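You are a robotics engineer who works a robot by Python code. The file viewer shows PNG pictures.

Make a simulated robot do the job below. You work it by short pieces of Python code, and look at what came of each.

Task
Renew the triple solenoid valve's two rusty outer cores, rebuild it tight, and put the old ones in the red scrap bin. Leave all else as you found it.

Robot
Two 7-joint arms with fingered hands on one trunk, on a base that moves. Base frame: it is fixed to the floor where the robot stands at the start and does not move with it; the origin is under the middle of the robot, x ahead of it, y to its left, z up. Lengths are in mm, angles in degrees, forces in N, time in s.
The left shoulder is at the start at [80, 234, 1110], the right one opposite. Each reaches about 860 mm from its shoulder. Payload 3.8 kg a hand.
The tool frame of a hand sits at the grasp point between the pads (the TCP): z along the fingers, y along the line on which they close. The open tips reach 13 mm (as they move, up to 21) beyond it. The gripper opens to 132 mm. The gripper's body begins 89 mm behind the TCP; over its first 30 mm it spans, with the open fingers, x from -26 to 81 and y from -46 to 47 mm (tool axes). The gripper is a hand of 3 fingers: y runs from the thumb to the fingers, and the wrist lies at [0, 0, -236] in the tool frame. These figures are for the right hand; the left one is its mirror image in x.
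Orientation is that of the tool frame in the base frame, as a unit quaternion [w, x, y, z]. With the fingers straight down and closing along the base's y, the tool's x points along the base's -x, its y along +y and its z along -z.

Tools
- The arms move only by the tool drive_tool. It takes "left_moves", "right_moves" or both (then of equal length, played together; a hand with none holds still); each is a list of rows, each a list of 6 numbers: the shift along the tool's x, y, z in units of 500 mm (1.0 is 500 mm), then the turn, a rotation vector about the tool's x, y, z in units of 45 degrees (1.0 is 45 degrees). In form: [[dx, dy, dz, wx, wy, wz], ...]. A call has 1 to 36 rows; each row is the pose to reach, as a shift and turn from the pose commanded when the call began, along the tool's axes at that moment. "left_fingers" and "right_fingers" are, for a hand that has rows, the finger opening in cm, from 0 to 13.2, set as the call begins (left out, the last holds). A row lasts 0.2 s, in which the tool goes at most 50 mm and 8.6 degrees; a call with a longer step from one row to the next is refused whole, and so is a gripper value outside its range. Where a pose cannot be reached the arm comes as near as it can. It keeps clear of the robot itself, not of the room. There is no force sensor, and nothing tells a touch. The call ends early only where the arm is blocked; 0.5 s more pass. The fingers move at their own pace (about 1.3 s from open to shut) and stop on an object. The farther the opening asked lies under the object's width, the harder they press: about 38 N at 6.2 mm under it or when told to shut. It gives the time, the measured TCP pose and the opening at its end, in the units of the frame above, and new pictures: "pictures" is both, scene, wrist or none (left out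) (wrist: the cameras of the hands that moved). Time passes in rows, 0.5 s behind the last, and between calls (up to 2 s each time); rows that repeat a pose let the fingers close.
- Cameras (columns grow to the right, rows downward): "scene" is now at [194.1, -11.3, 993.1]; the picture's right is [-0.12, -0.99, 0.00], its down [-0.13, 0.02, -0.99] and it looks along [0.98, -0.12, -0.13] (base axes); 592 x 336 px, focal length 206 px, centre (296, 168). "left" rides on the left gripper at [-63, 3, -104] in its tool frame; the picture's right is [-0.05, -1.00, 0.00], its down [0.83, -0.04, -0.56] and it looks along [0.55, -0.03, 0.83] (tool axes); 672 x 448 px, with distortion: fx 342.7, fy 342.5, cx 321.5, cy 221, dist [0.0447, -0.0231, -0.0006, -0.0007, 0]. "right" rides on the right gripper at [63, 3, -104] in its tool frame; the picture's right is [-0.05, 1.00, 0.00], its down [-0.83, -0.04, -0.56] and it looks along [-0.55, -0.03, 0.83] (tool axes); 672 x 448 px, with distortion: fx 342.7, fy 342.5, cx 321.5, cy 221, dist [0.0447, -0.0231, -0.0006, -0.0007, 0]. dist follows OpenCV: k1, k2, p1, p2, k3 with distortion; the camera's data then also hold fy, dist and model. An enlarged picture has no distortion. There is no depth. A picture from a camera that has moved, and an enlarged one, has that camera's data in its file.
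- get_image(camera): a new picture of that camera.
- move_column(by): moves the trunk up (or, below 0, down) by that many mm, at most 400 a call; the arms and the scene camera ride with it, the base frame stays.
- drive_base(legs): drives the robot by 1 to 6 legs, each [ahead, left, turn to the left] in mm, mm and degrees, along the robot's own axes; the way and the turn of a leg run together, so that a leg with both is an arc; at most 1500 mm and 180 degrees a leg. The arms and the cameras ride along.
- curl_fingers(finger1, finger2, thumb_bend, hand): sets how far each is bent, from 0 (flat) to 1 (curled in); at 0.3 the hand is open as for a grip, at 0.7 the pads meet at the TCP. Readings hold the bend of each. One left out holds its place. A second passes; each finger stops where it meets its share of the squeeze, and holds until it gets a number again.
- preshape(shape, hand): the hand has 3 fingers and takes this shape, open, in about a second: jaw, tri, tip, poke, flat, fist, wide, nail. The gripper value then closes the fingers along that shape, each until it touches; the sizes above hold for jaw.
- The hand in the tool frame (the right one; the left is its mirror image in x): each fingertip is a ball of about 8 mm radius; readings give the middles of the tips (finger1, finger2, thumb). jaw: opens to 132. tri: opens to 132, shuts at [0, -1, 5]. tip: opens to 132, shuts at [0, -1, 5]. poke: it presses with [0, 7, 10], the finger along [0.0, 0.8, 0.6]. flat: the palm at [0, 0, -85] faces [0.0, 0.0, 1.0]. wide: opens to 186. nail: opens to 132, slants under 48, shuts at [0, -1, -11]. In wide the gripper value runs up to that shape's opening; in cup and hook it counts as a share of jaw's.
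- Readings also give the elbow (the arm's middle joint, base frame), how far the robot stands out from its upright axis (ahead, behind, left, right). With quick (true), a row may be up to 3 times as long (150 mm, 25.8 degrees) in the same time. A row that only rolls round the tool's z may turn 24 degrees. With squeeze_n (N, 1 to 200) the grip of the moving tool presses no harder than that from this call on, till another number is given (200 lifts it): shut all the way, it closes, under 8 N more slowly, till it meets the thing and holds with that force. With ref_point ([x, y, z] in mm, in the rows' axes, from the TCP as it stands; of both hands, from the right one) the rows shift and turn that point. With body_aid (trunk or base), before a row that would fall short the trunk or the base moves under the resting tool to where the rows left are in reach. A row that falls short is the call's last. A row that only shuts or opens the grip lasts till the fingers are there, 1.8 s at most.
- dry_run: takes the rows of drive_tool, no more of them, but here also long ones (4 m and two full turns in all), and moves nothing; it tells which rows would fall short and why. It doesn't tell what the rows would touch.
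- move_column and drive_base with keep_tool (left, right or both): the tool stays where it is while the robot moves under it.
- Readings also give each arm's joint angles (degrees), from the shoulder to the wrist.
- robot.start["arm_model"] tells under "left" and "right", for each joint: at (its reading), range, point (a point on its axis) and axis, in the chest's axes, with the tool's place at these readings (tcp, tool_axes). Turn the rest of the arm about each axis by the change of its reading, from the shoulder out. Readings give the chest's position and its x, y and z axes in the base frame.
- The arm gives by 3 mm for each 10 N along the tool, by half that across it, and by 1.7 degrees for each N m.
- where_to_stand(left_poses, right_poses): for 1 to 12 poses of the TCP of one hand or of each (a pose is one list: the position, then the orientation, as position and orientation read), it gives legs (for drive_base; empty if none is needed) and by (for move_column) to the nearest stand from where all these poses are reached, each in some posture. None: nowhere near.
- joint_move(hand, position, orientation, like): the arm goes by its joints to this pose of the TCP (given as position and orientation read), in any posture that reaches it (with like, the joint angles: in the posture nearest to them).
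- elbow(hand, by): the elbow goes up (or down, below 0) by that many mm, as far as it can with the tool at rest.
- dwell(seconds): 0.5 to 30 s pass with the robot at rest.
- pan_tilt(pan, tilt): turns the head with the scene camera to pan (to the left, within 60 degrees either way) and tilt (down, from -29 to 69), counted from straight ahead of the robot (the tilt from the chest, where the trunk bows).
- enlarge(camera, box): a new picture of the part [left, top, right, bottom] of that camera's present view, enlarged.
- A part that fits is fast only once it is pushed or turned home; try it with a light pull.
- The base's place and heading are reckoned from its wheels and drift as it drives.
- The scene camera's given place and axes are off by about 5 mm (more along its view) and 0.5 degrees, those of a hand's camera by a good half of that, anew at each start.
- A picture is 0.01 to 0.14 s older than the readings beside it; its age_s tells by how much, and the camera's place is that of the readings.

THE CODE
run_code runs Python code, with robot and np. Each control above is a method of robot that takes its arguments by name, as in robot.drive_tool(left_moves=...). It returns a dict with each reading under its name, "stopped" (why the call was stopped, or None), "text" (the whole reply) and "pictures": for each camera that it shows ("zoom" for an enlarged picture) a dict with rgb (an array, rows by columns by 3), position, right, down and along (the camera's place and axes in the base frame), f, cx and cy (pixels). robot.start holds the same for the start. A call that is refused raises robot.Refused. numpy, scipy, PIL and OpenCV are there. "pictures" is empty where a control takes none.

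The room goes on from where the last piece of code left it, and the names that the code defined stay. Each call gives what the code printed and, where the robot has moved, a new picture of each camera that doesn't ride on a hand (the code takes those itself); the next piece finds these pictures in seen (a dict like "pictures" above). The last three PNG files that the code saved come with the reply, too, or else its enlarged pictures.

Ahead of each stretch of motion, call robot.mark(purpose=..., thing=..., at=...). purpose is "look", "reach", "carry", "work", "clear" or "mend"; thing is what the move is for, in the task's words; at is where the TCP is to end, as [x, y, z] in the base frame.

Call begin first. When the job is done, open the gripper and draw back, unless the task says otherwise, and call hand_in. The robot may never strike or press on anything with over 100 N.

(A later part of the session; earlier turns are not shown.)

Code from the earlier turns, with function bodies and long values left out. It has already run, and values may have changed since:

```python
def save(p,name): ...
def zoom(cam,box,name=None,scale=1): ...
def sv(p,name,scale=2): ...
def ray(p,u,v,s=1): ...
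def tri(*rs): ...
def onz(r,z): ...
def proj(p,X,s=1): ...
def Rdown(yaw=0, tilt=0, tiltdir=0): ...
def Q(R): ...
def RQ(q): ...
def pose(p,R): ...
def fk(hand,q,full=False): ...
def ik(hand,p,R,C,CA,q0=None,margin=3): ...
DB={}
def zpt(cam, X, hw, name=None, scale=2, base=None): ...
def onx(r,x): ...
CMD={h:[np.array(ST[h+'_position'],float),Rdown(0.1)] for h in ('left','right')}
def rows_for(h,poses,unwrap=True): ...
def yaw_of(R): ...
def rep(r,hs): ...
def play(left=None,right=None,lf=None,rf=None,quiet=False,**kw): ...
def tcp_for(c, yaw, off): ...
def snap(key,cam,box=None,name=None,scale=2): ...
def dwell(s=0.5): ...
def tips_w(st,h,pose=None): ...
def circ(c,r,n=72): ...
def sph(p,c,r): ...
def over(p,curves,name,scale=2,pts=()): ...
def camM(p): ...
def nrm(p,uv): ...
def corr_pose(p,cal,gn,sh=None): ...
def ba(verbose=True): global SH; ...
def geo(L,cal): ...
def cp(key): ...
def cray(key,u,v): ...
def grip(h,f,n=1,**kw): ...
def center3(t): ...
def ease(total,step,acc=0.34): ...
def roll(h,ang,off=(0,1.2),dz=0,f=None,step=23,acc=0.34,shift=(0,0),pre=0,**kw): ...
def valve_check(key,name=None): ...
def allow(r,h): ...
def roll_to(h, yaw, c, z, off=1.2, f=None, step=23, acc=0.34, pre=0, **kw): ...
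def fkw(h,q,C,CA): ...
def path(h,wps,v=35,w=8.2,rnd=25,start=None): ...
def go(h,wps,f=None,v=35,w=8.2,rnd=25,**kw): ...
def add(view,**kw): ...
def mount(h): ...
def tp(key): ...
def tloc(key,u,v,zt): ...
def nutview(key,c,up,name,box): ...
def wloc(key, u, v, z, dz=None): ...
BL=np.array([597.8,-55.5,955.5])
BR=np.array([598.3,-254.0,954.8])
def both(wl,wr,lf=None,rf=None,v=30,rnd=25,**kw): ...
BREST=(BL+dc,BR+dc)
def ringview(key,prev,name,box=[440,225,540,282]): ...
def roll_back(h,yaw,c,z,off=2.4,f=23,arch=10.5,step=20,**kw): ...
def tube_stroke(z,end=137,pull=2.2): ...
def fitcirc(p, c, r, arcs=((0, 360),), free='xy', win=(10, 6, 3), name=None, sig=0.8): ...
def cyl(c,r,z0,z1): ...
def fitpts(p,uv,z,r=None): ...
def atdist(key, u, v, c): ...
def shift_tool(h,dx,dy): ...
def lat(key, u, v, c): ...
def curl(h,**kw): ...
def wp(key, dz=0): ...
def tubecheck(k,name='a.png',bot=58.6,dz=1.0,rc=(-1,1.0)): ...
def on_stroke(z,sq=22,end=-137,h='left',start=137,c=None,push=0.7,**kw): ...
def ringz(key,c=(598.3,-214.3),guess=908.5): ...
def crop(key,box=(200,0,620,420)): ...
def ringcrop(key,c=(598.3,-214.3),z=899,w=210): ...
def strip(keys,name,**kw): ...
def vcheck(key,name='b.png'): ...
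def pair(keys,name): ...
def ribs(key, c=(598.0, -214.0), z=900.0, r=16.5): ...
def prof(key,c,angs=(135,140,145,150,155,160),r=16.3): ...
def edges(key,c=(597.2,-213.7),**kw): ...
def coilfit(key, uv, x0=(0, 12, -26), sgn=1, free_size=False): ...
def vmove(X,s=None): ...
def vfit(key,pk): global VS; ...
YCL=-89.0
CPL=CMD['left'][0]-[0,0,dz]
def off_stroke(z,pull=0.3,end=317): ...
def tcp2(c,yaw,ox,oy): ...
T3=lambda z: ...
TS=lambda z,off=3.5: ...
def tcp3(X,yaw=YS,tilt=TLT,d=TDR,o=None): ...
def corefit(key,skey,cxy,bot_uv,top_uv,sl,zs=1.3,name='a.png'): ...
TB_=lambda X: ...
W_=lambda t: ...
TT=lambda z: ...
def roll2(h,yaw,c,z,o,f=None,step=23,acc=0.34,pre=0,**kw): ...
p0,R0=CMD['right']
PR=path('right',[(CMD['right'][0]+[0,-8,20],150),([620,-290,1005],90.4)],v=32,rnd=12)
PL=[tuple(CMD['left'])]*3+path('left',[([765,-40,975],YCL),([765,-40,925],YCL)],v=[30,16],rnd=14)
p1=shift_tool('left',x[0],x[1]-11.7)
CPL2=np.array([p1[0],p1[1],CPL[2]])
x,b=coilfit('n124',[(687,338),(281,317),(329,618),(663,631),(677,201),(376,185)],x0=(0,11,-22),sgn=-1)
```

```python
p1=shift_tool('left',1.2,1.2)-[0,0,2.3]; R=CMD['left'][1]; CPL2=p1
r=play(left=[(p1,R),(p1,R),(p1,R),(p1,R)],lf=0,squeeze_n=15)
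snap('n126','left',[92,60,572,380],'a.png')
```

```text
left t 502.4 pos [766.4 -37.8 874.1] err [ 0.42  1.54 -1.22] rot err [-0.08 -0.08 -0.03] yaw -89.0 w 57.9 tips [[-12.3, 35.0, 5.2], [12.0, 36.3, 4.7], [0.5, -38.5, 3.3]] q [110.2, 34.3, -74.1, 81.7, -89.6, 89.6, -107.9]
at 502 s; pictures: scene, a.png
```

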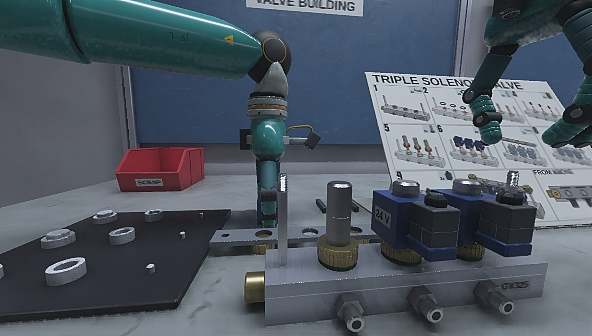

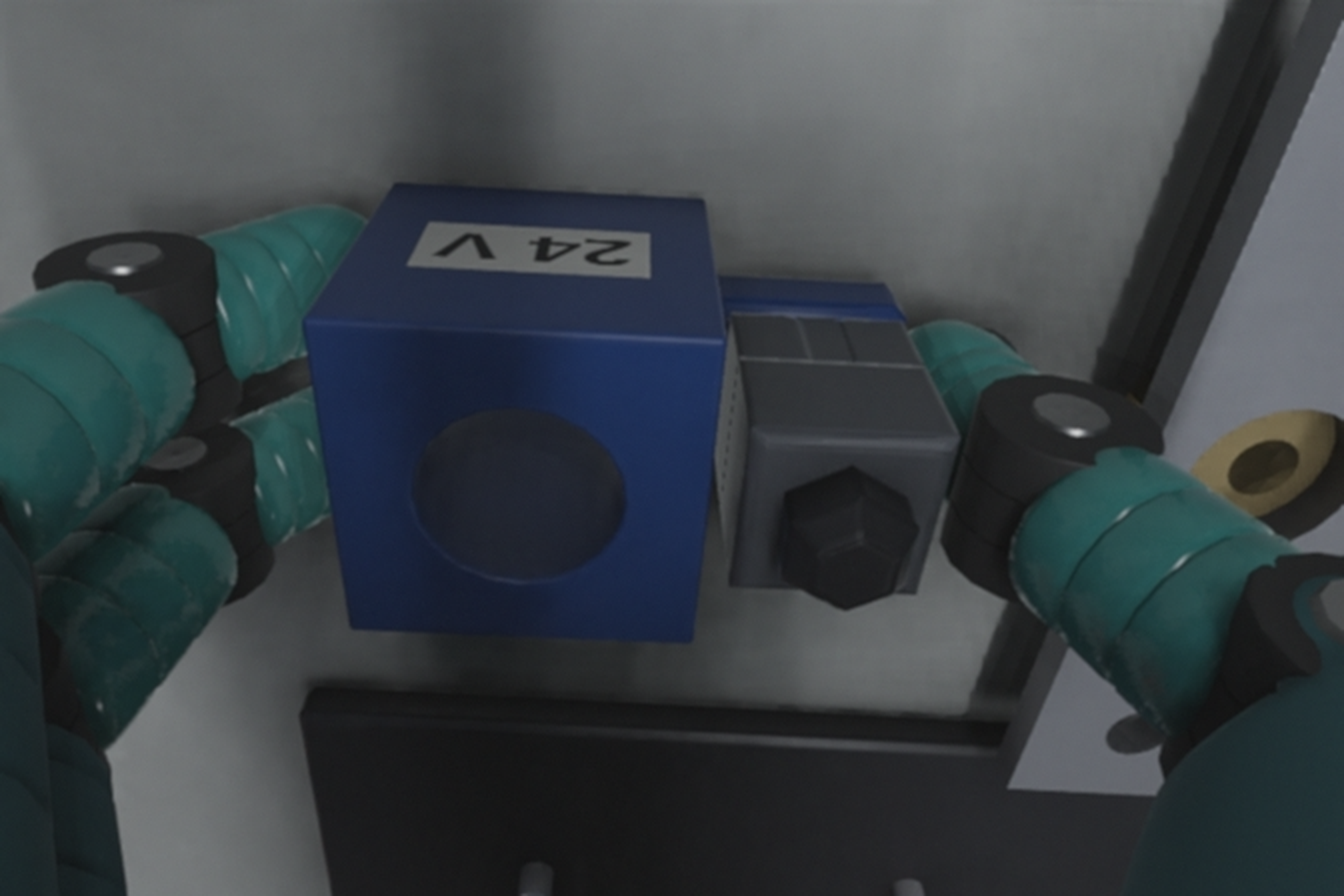

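```python
x,b=coilfit('n126',[(725,341),(304,320),(350,628),(693,641),(703,199),(395,183)],x0=(0,11,-24),sgn=-1)
AX=np.array([597.6,-99.0])
TC=lambda z,bb=b: tcp2([*AX,z],YCL,bb[0],bb[1])
robot.mark(purpose='carry',thing='left coil: onto its tube',at=list(TC(923)))
p0=CMD['left'][0]
r=go('left',[(p0+[0,0,30],YCL),(p0+[-15,-8,115],YCL),(TC(1000)+[14,4,0],YCL),(TC(992),YCL),(TC(980),YCL)],v=[14,28,30,14,9],rnd=14)
snap('n127','left',[92,60,572,380],'a.png'); snap('n128','scene',[270,120,410,240],'b.png')
```

```text
top [ -0.13   9.81 -23.8 ] rot [-0.14  0.31 -0.07] bottom [ 0.08  9.91 15.2 ] res 2.0
left t 505.5 pos [587.4 -96.7 980.3] err [-0.29  2.56  0.3 ] rot err [-0.08 -0.08 -0.03] yaw -89.0 w 56.1 tips [[-12.3, 35.0, 5.2], [12.0, 36.3, 4.7], [-0.5, -37.1, 3.7]] q [122.7, 30.8, -67.1, 107.5, -76.6, 95.2, -74.1]
at 506 s; pictures: scene, a.png, b.png
```

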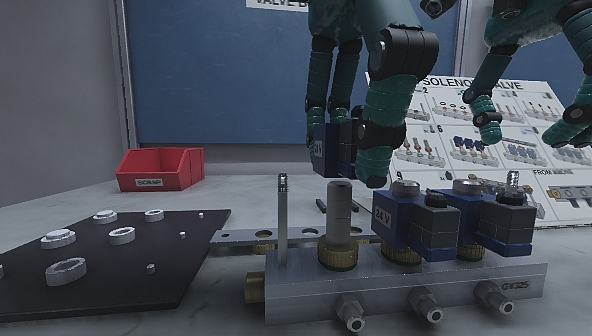

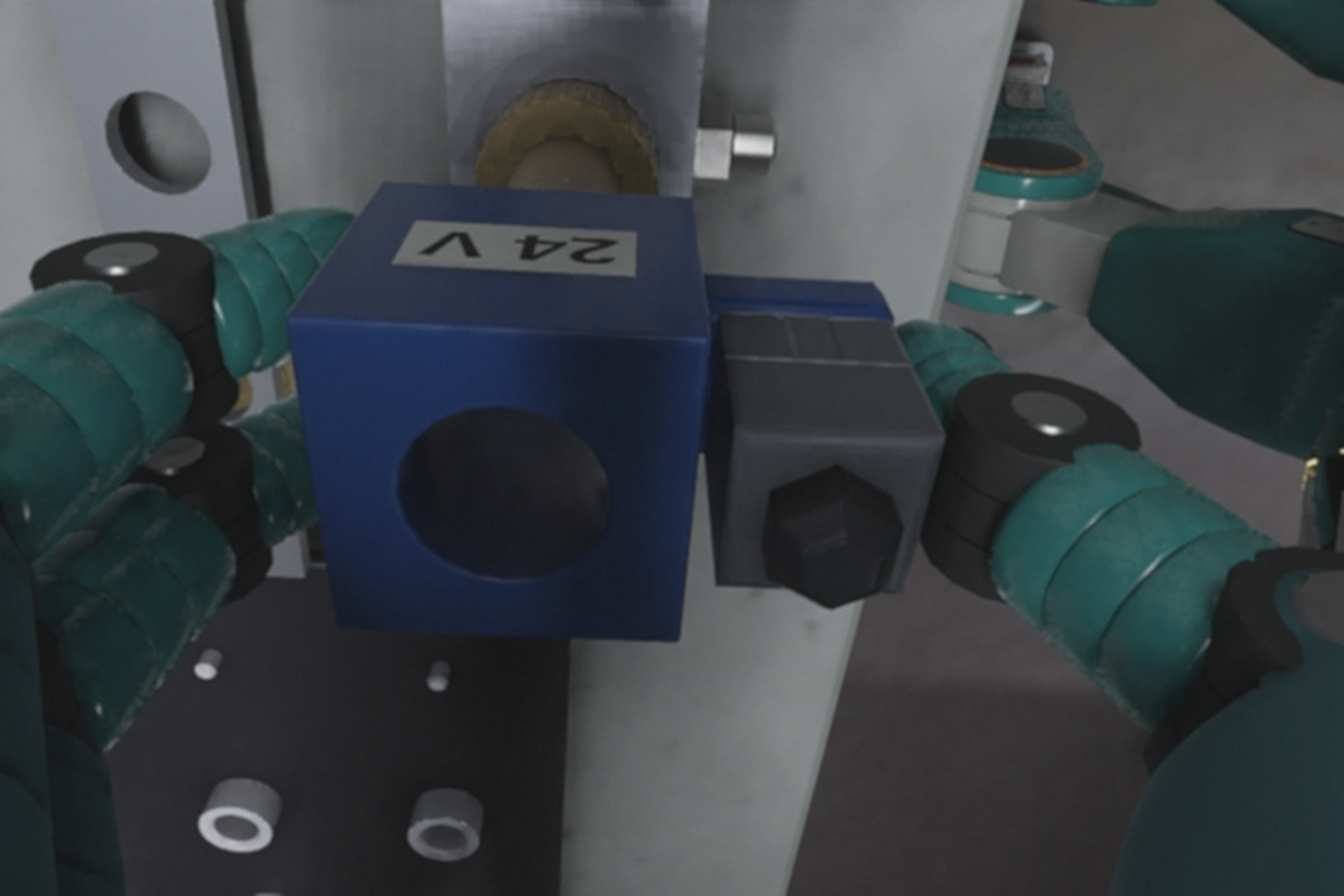

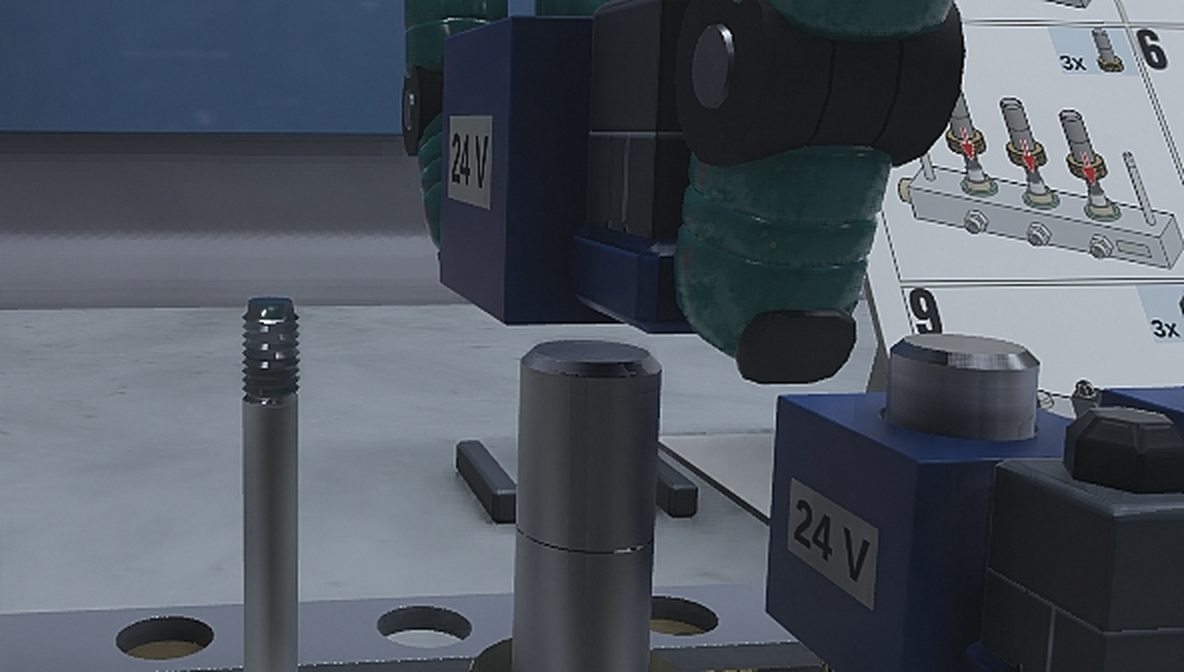

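```python
x,b=coilfit('n127',[(708,340),(288,317),(337,628),(679,640),(692,198),(384,182)],x0=(0,11,-24),sgn=-1)
A=onx(cray('n128',441,283),598.2+19); B=onx(cray('n128',505,324),598.2-19); print(A,B,lat('n128',521,365,np.array([598.2,-97.8])),lat('n128',661,368,np.array([598.2,-97.8])))
snap('n129','left',[235,70,355,150]); p=tp('n129'); zt=(A[2]+B[2])/2+b[2]; print(zt)
g=tloc('n127',567,181,zt-908)
xr,e=fitcirc(p,g,16.2,arcs=((100,260),),free='xy',win=(16,8,3)); print(xr,e)
over(p,[circ(xr[:3],xr[3]),circ([xr[0],xr[1],zt-896],16.3)],'a.png')
```

```text
top [ -0.17  11.32 -23.73] rot [ 0.02  0.41 -0.05] bottom [ 0.11 11.31 15.27] res 1.5
[617.2  -79.93 966.25] [579.2  -80.31 966.51] (9.55, 956.4, array([0.33, 0.95])) (-10.15, 957.03, array([0.33, 0.95]))
981.6438292495994
[-0.84 11.69 73.64 16.2 ] 0.86
at 506 s; pictures: a.png
```

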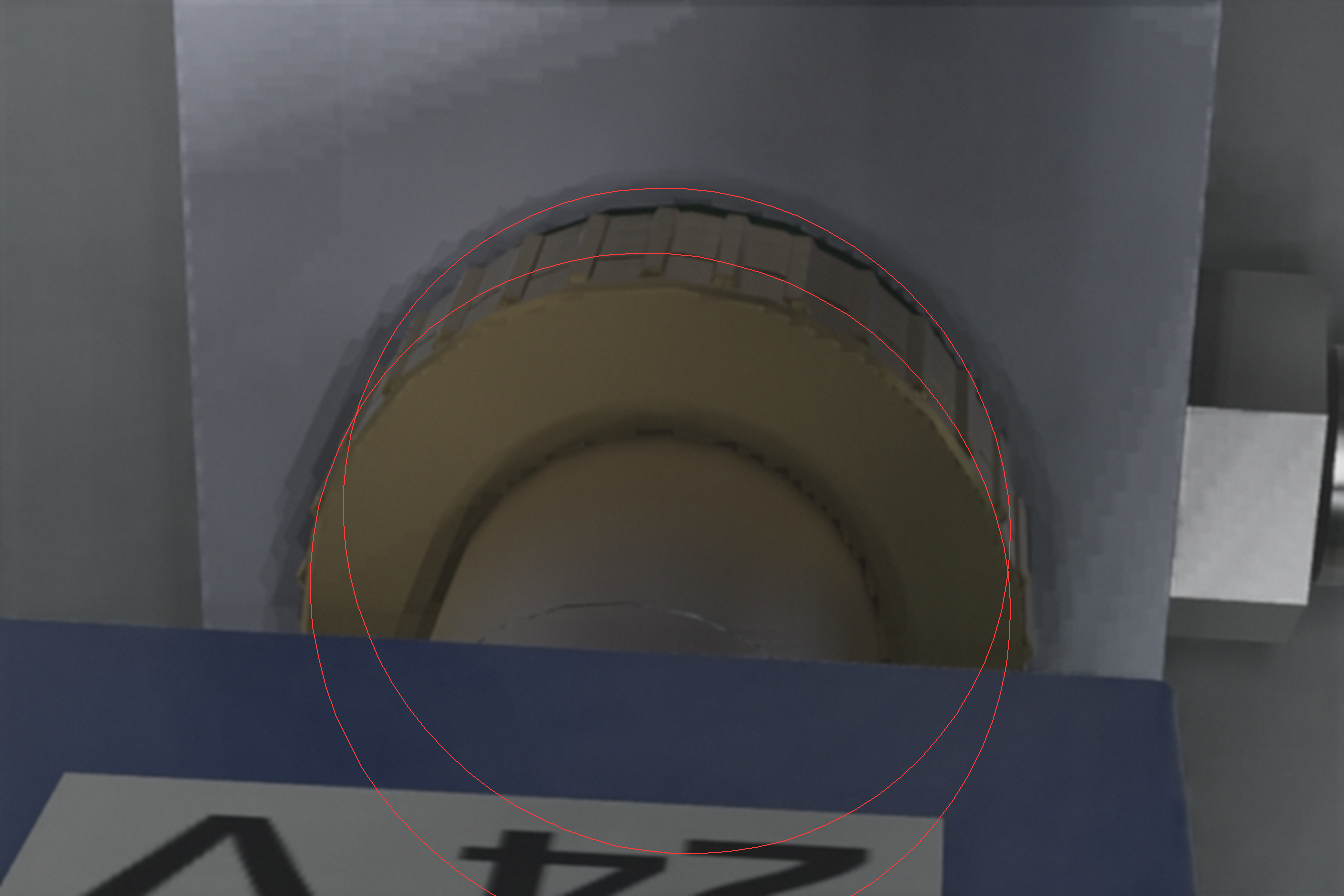

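```python
p1=shift_tool('left',0.7,0.1)
r=go('left',[([p1[0],p1[1],968],YCL),([p1[0],p1[1]-0.4,922.0],YCL)],v=[6,11],rnd=3)
snap('n130','left',[92,60,572,380],'a.png'); snap('n131','scene',[270,160,430,290],'b.png')
```

```text
left t 507.4 pos [587.4 -96.7 922.6] err [-0.38  2.25  0.6 ] rot err [-0.24 -0.08 -0.03] yaw -89.0 w 56.0 tips [[-12.3, 35.0, 5.2], [12.0, 36.3, 4.7], [-0.5, -37.1, 3.7]] q [118.3, 30.0, -72.3, 109.9, -82.6, 90.4, -73.2]
at 507 s; pictures: scene, a.png, b.png
```

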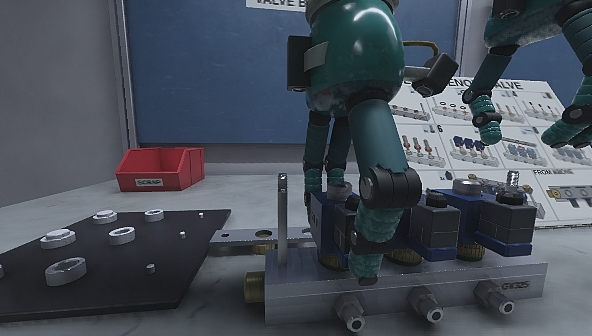

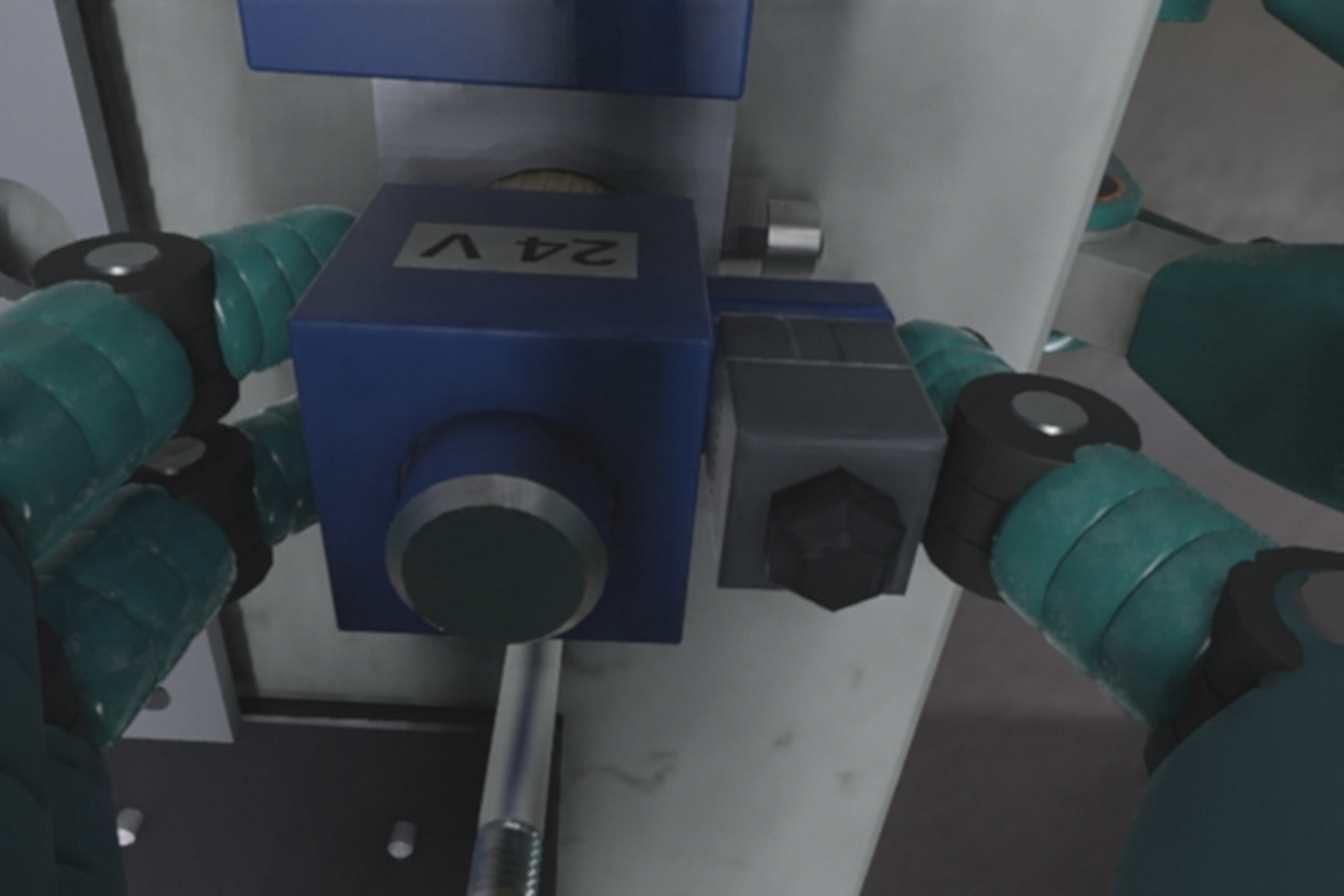

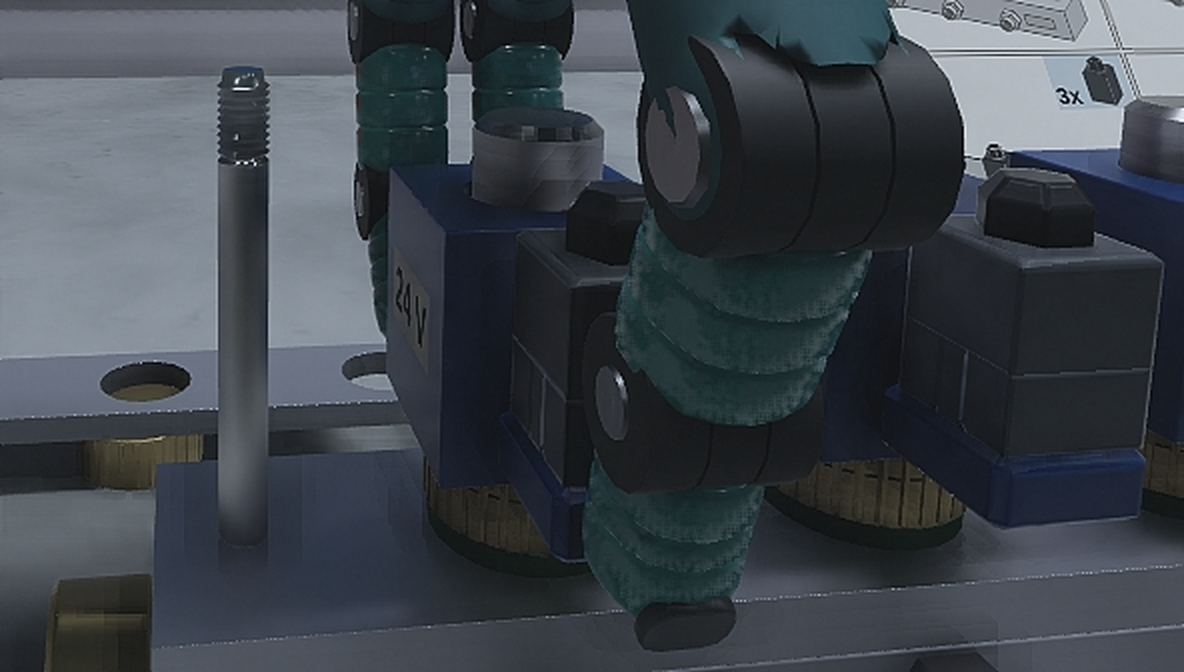

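```python
snap('k1','right',None,'a.png'); snap('k2','scene',[440,0,592,160],'b.png')
print(BL,BR,BREST)
print([(k,DB[k]['state'].get('clock'),DB[k]['cam']) for k in DB if 'state' in DB[k] and 108<DB[k]['state'].get('clock',0)<126])
```

```text
[597.8 -55.5 955.5] [ 598.3 -254.   954.8] (array([683.8,   7.5, 881.5]), array([ 684.3, -191. ,  880.8]))
[('S16', 108.1, 'scene'), ('L17', 110.7, 'left'), ('L18', 111.9, 'left'), ('L19', 115.2, 'left'), ('R19', 115.2, 'right'), ('L20', 117.9, 'left'), ('R20', 117.9, 'right'), ('S20', 117.9, 'scene'), ('L21', 119.3, 'left'), ('R21', 119.3, 'right'), ('S21', 119.3, 'scene'), ('L22', 122.0, 'left'), ('R22', 122.0, 'right'), ('S22', 122.0, 'scene'), ('S23', 122.0, 'scene'), ('S24', 122.0, 'scene'), ('L25', 123.6, 'left'), ('R25', 123.6, 'right')]
at 507 s; pictures: a.png, b.png
```

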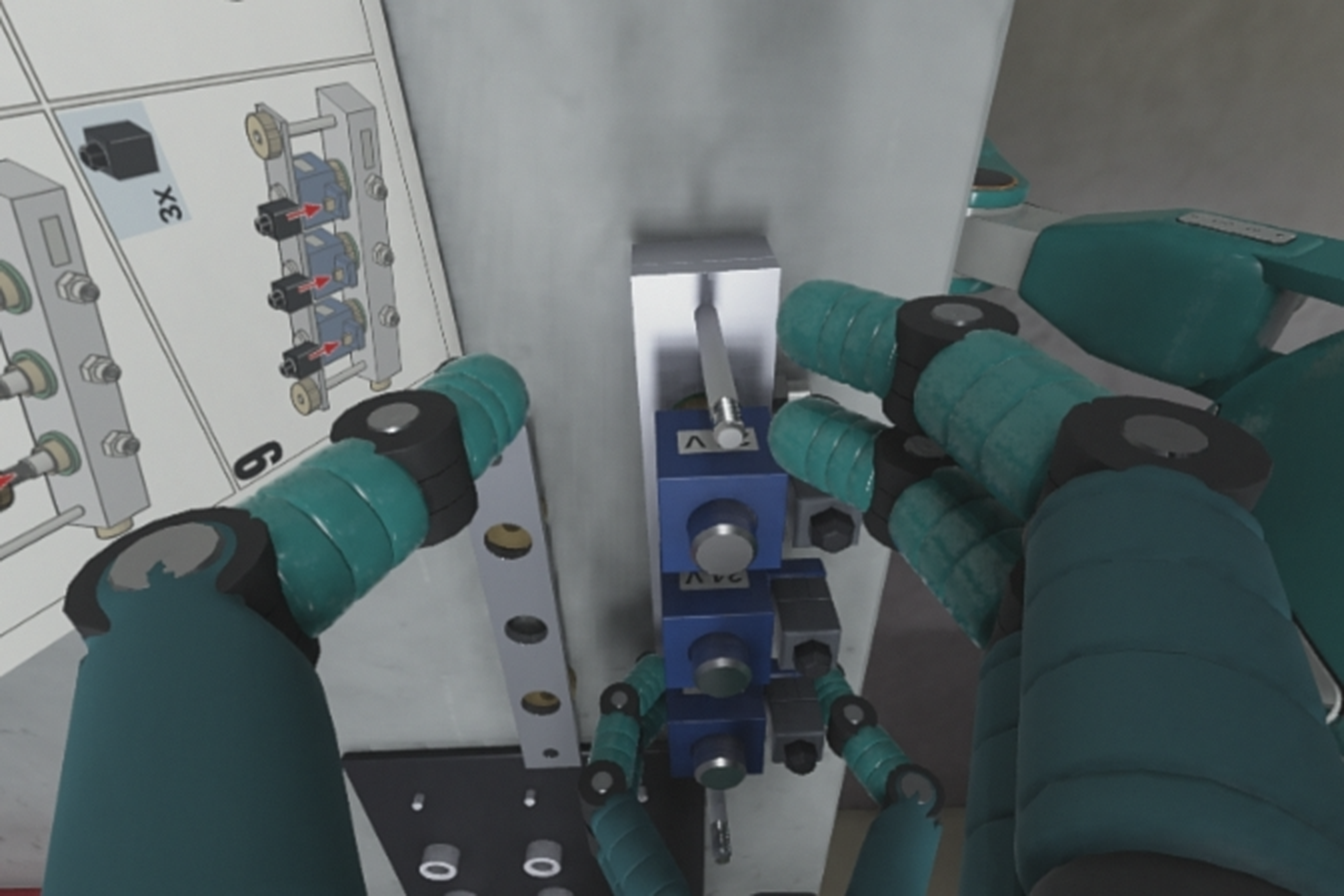

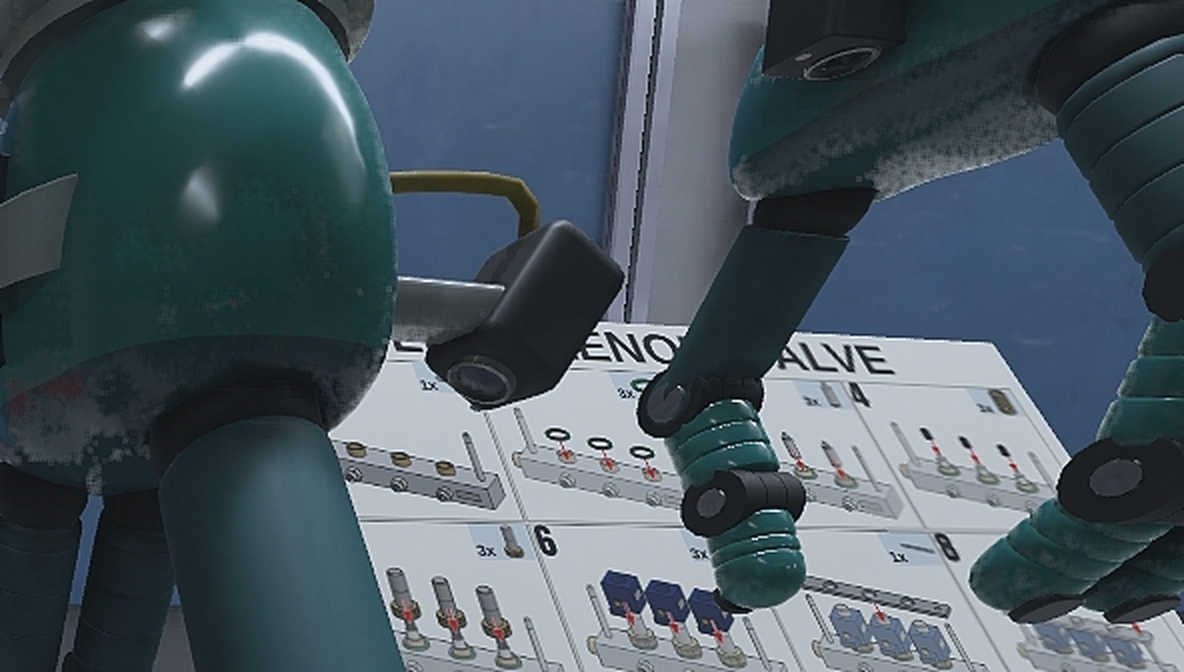

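```python
p=tp('k1')
for X in (21.5,23):
    print(X,onx(ray(p,1166,433,2),X),onx(ray(p,1270,465,2),X),onx(ray(p,957,314,2),X-1),onx(ray(p,1018,325,2),X-1))
for X in (11,12.5): print('thumb',onx(ray(p,160,556,2),X),onx(ray(p,65,605,2),X))
for k in ('R25','R22','L25'): print(k,DB[k]['state'][DB[k]['cam']+'_gripper_width'],DB[k]['cmd'][DB[k]['cam']][0])
sv(DB['R25'],'a.png',2); sv(DB['R22'],'b.png',2)
```

```text
21.5 [ 21.5   50.7  -46.65] [ 21.5   56.26 -52.45] [ 20.5   43.12 -14.37] [ 20.5   49.32 -18.88]
23 [ 23.    48.84 -48.77] [ 23.    54.19 -54.35] [ 22.    41.59 -17.61] [ 22.    47.56 -21.96]
thumb [ 11.   -54.6  -46.12] [ 11.   -60.37 -52.91]
thumb [ 12.5  -52.95 -47.81] [ 12.5  -58.55 -54.4 ]
R25 42.4 [ 684.3 -191.   880.2]
R22 28.8 [ 684.3 -191.   880.8]
L25 41.6 [683.8   7.5 880.9]
at 507 s; pictures: a.png, b.png
```

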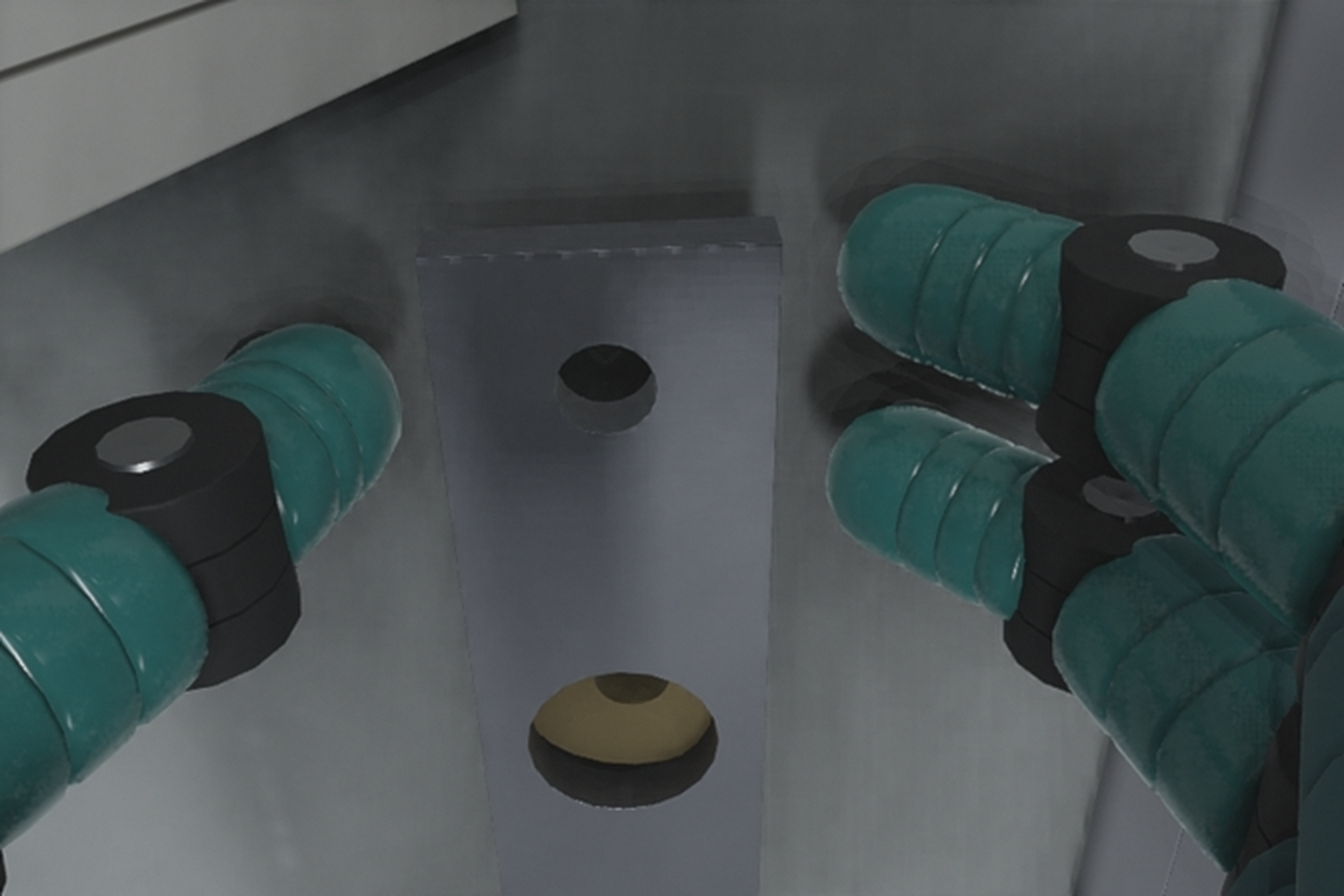

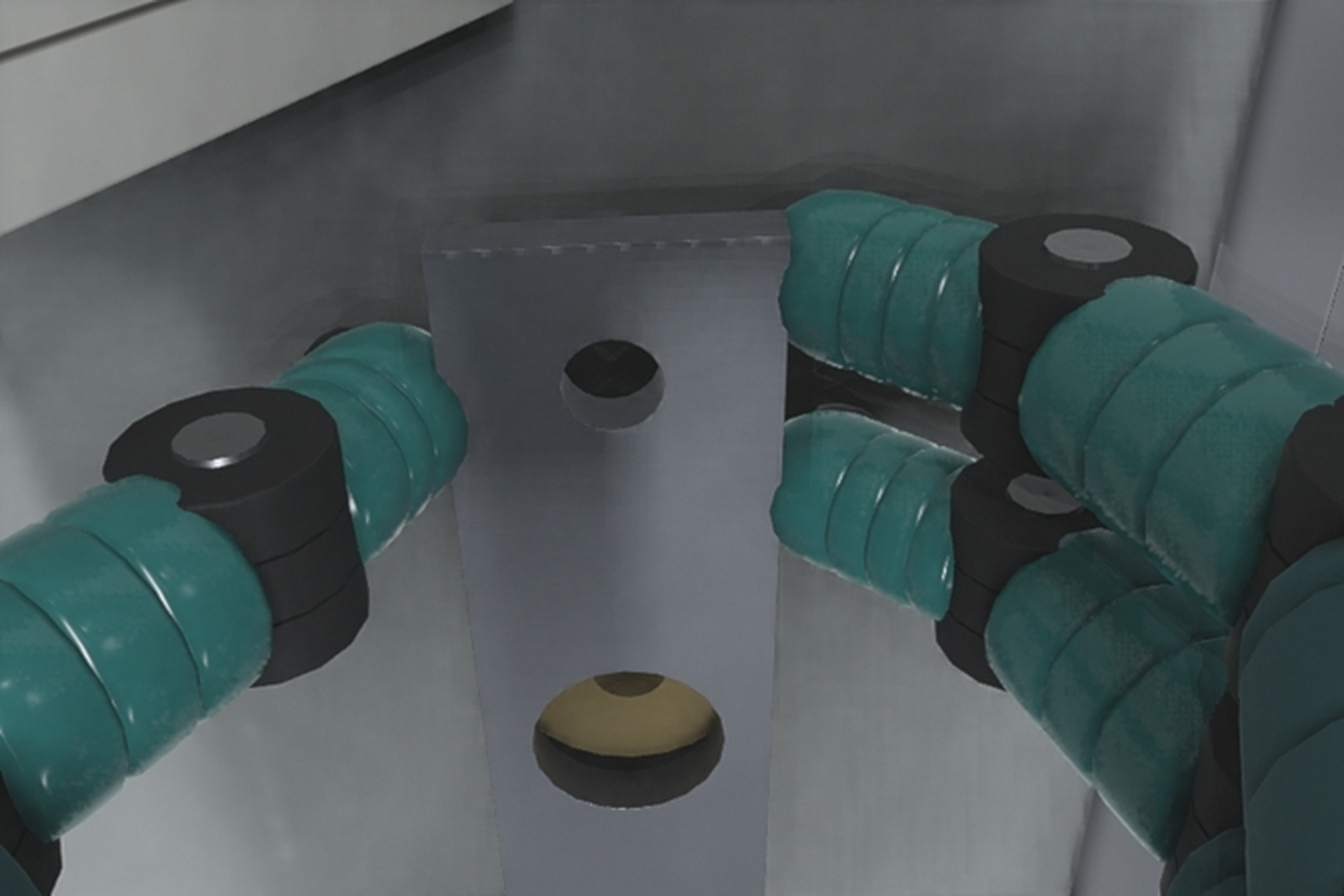

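```python
robot.mark(purpose='clear',thing='left coil',at=[588,-99,1000])
p0,R0=CMD['left']
r=play(left=[(p0,R0),(p0,R0),(p0+[0,0,6],R0),(p0+[0,0,25],R0)],lf=76,quiet=True)
YBL,YBR=-89.6,90.4
robot.mark(purpose='reach',thing='bridge',at=list(BREST[0]))
PL=path('left',[(p0+[0,0,76],YCL),([683.8,7.5,996],YBL),([683.8,7.5,985],YBL)],v=[26,30,25],rnd=10)
PR=[tuple(CMD['right'])]*2+path('right',[([684.3,-191,998],YBR),([684.3,-191,985],YBR)],v=[26,25],rnd=10)
r=play(left=PL,right=PR,quiet=True)
r=both([([683.8,7.5,912],YBL)],[([684.3,-191,912],YBR)],lf=44,rf=44,v=16)
snap('n132','left',[152,40,512,280],'a.png'); snap('n133','right',[160,40,520,280],'b.png'); vcheck('n134','c.png')
```

```text
left t 513.4 pos [683.8   9.7 911.5] err [ 0.   2.2 -0.5] rot err [-0.24  0.08  0.  ] yaw -89.6 w 43.8 tips [[-11.9, 30.4, 5.6], [12.0, 30.6, 4.1], [-0.2, -31.0, 3.9]] q [109.2, 46.9, -69.8, 106.9, -85.7, 92.6, -95.3]
right t 513.4 pos [ 684.6 -191.5  910.3] err [ 0.3 -0.5 -1.7] rot err [ 0.16  0.   -0.08] yaw 90.4 w 43.2 tips [[11.7, 29.7, 4.6], [-12.4, 29.8, 5.2], [-0.8, -31.3, 4.7]] q [112.8, 69.5, -80.4, 116.7, -80.4, 83.5, 71.2]
at 513 s; pictures: scene, a.png, b.png, c.png
```

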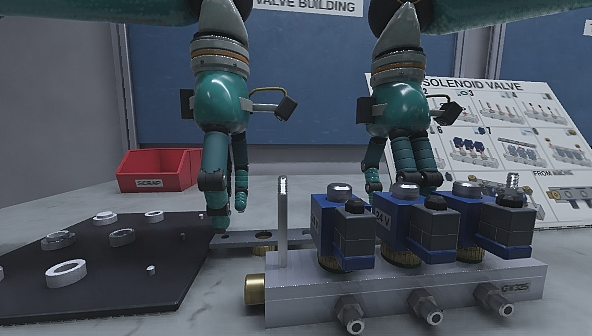

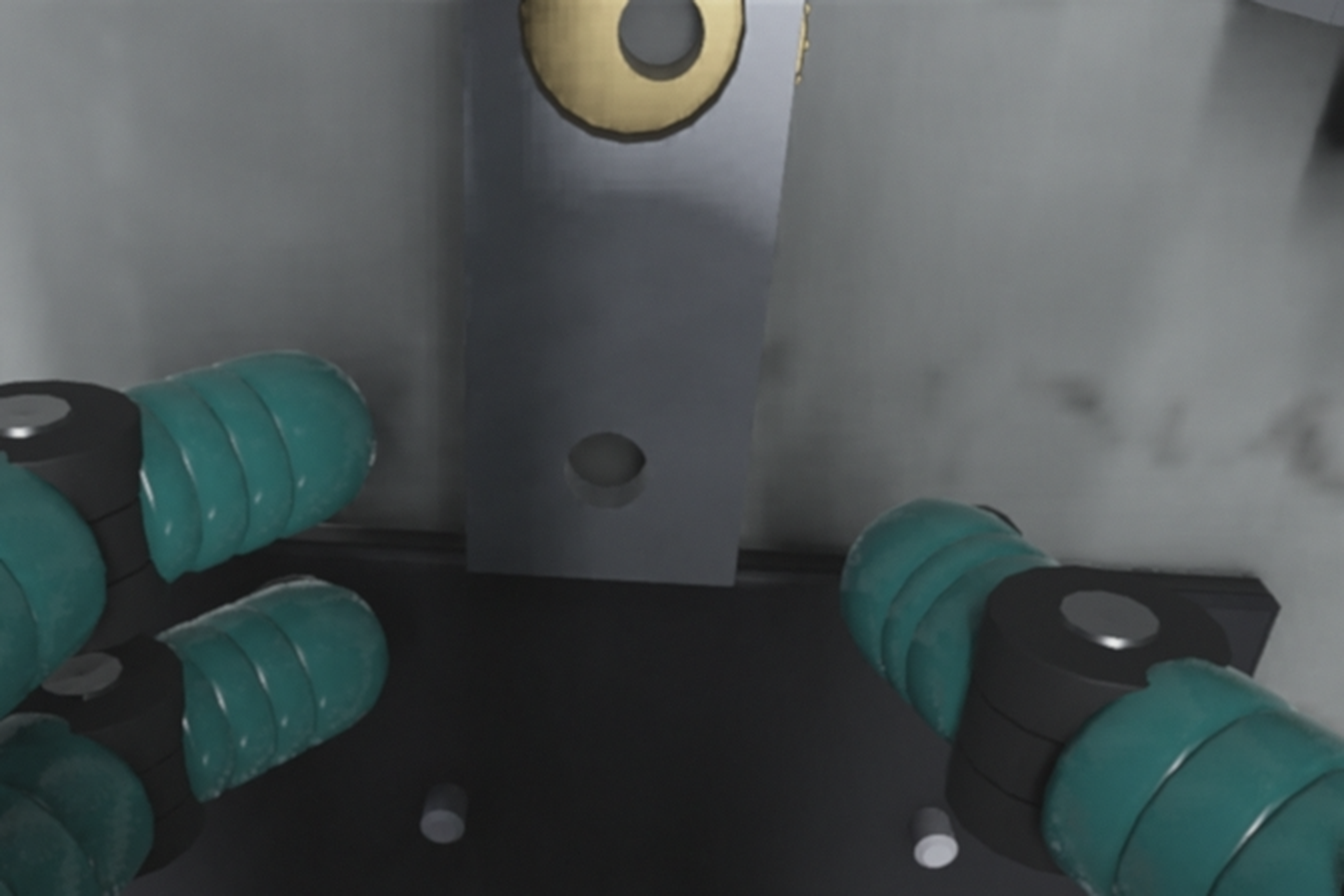

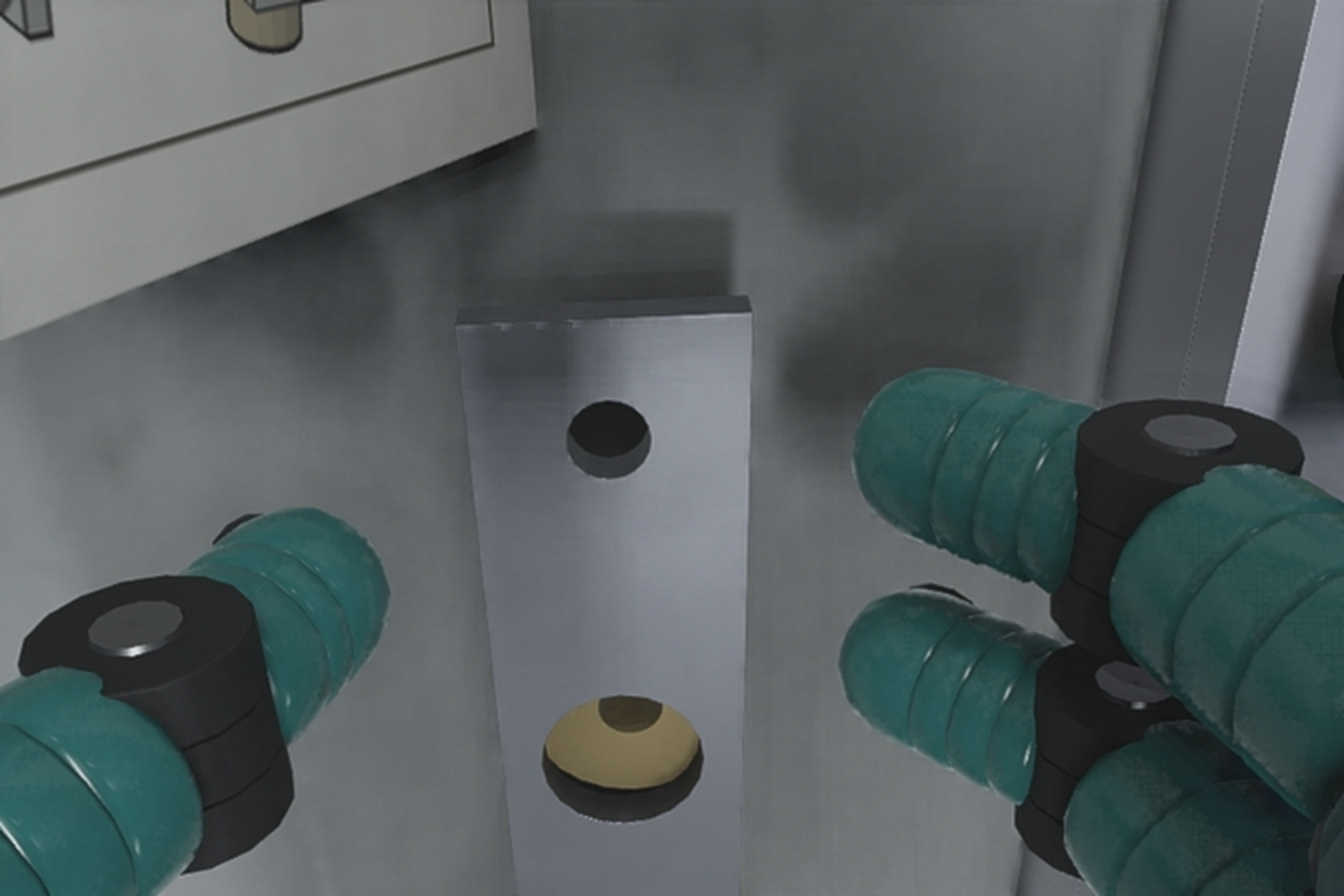

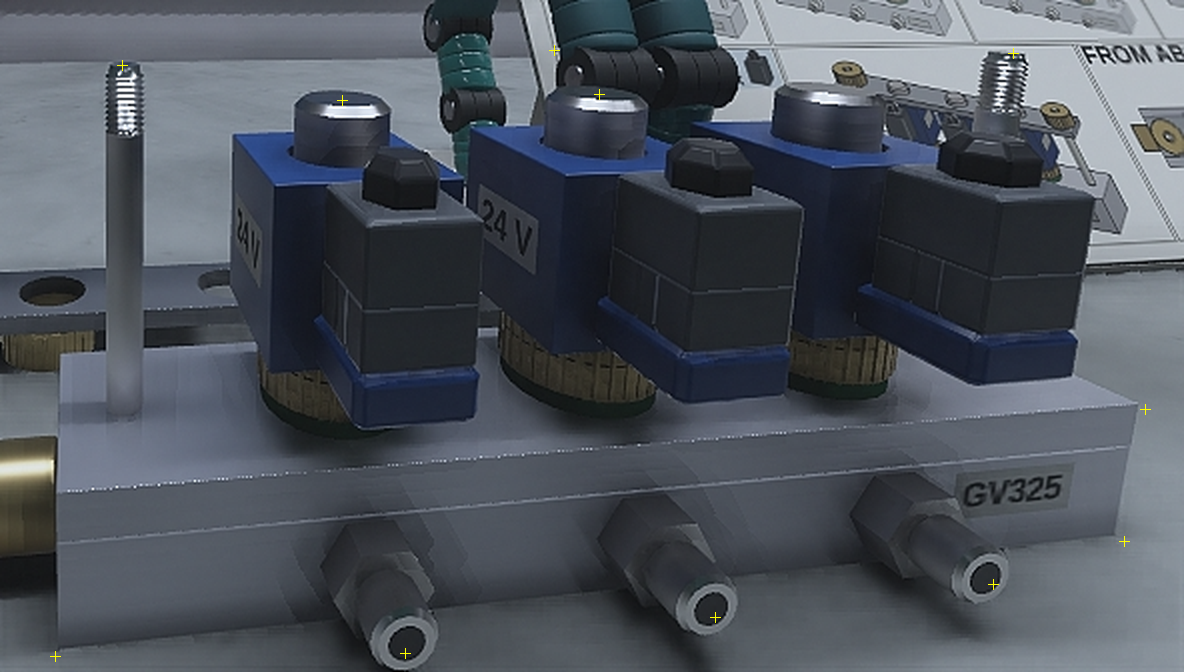

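```python
def plate(key,c1,c2,hole,w=32.0):
    f=lambda z: np.linalg.norm(tloc(key,*c1,z)-tloc(key,*c2,z))-w
    from scipy.optimize import brentq
    z=brentq(f,-20,120); a,b=tloc(key,*c1,z),tloc(key,*c2,z); h=tloc(key,*hole,z)
    print(key,'z',round(z,2),'corners',a[:2],b[:2],'hole',h[:2]); return z,h
plate('R25',(417,260),(782,246),(606,389)); plate('R22',(423,255),(790,240),(612,385))
zl,hl=plate('n132',(467,571),(734,585),(606,471)); zr,hr=plate('n133',(456,324),(752,313),(609,439))
print(tloc('n132',606,471,911.3-878.7),tloc('n133',609,439,910.5-878.7))
```

```text
R25 z 1.53 corners [ 16.04 -16.94] [15.56 15.06] hole [ 2.12 -1.05]
R22 z 1.22 corners [ 16.62 -16.3 ] [16.21 15.7 ] hole [ 2.69 -0.46]
n132 z 32.25 corners [16.86 16.2 ] [ 16.99 -15.8 ] hole [2.97 0.21]
n133 z 33.66 corners [ 15.82 -16.28] [15.24 15.72] hole [ 1.53 -0.42]
[ 3.13  0.21 32.6 ] [ 2.35 -0.41 31.8 ]
at 513 s; pictures: none, as the robot has not moved
```

```python
gl=shift_tool('left',0.3,0.7); gr=shift_tool('right',0,0.1)
GL=np.array([gl[0],gl[1],881.0]); GR_=np.array([gr[0],gr[1],880.4])
r=both([(GL,YBL)],[(GR_,YBR)],v=10)
snap('n135','left',[152,40,512,280],'a.png'); snap('n136','right',[160,40,520,280],'b.png')
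```

```text
left t 514.6 pos [684.1  10.4 879.7] err [-0.4  2.6 -1.3] rot err [-0.24  0.08  0.  ] yaw -89.6 w 44.0 tips [[-11.9, 30.4, 5.6], [12.0, 30.6, 4.1], [-0.2, -31.0, 3.9]] q [106.2, 46.3, -71.7, 107.6, -89.2, 90.2, -95.0]
right t 514.6 pos [ 684.2 -191.5  879.2] err [-0.  -0.5 -1.2] rot err [ 0.16  0.   -0.24] yaw 90.4 w 43.2 tips [[11.7, 29.7, 4.6], [-12.4, 29.8, 5.2], [-0.8, -31.3, 4.7]] q [109.5, 68.3, -81.8, 117.0, -84.2, 80.8, 72.0]
at 515 s; pictures: scene, a.png, b.png
```

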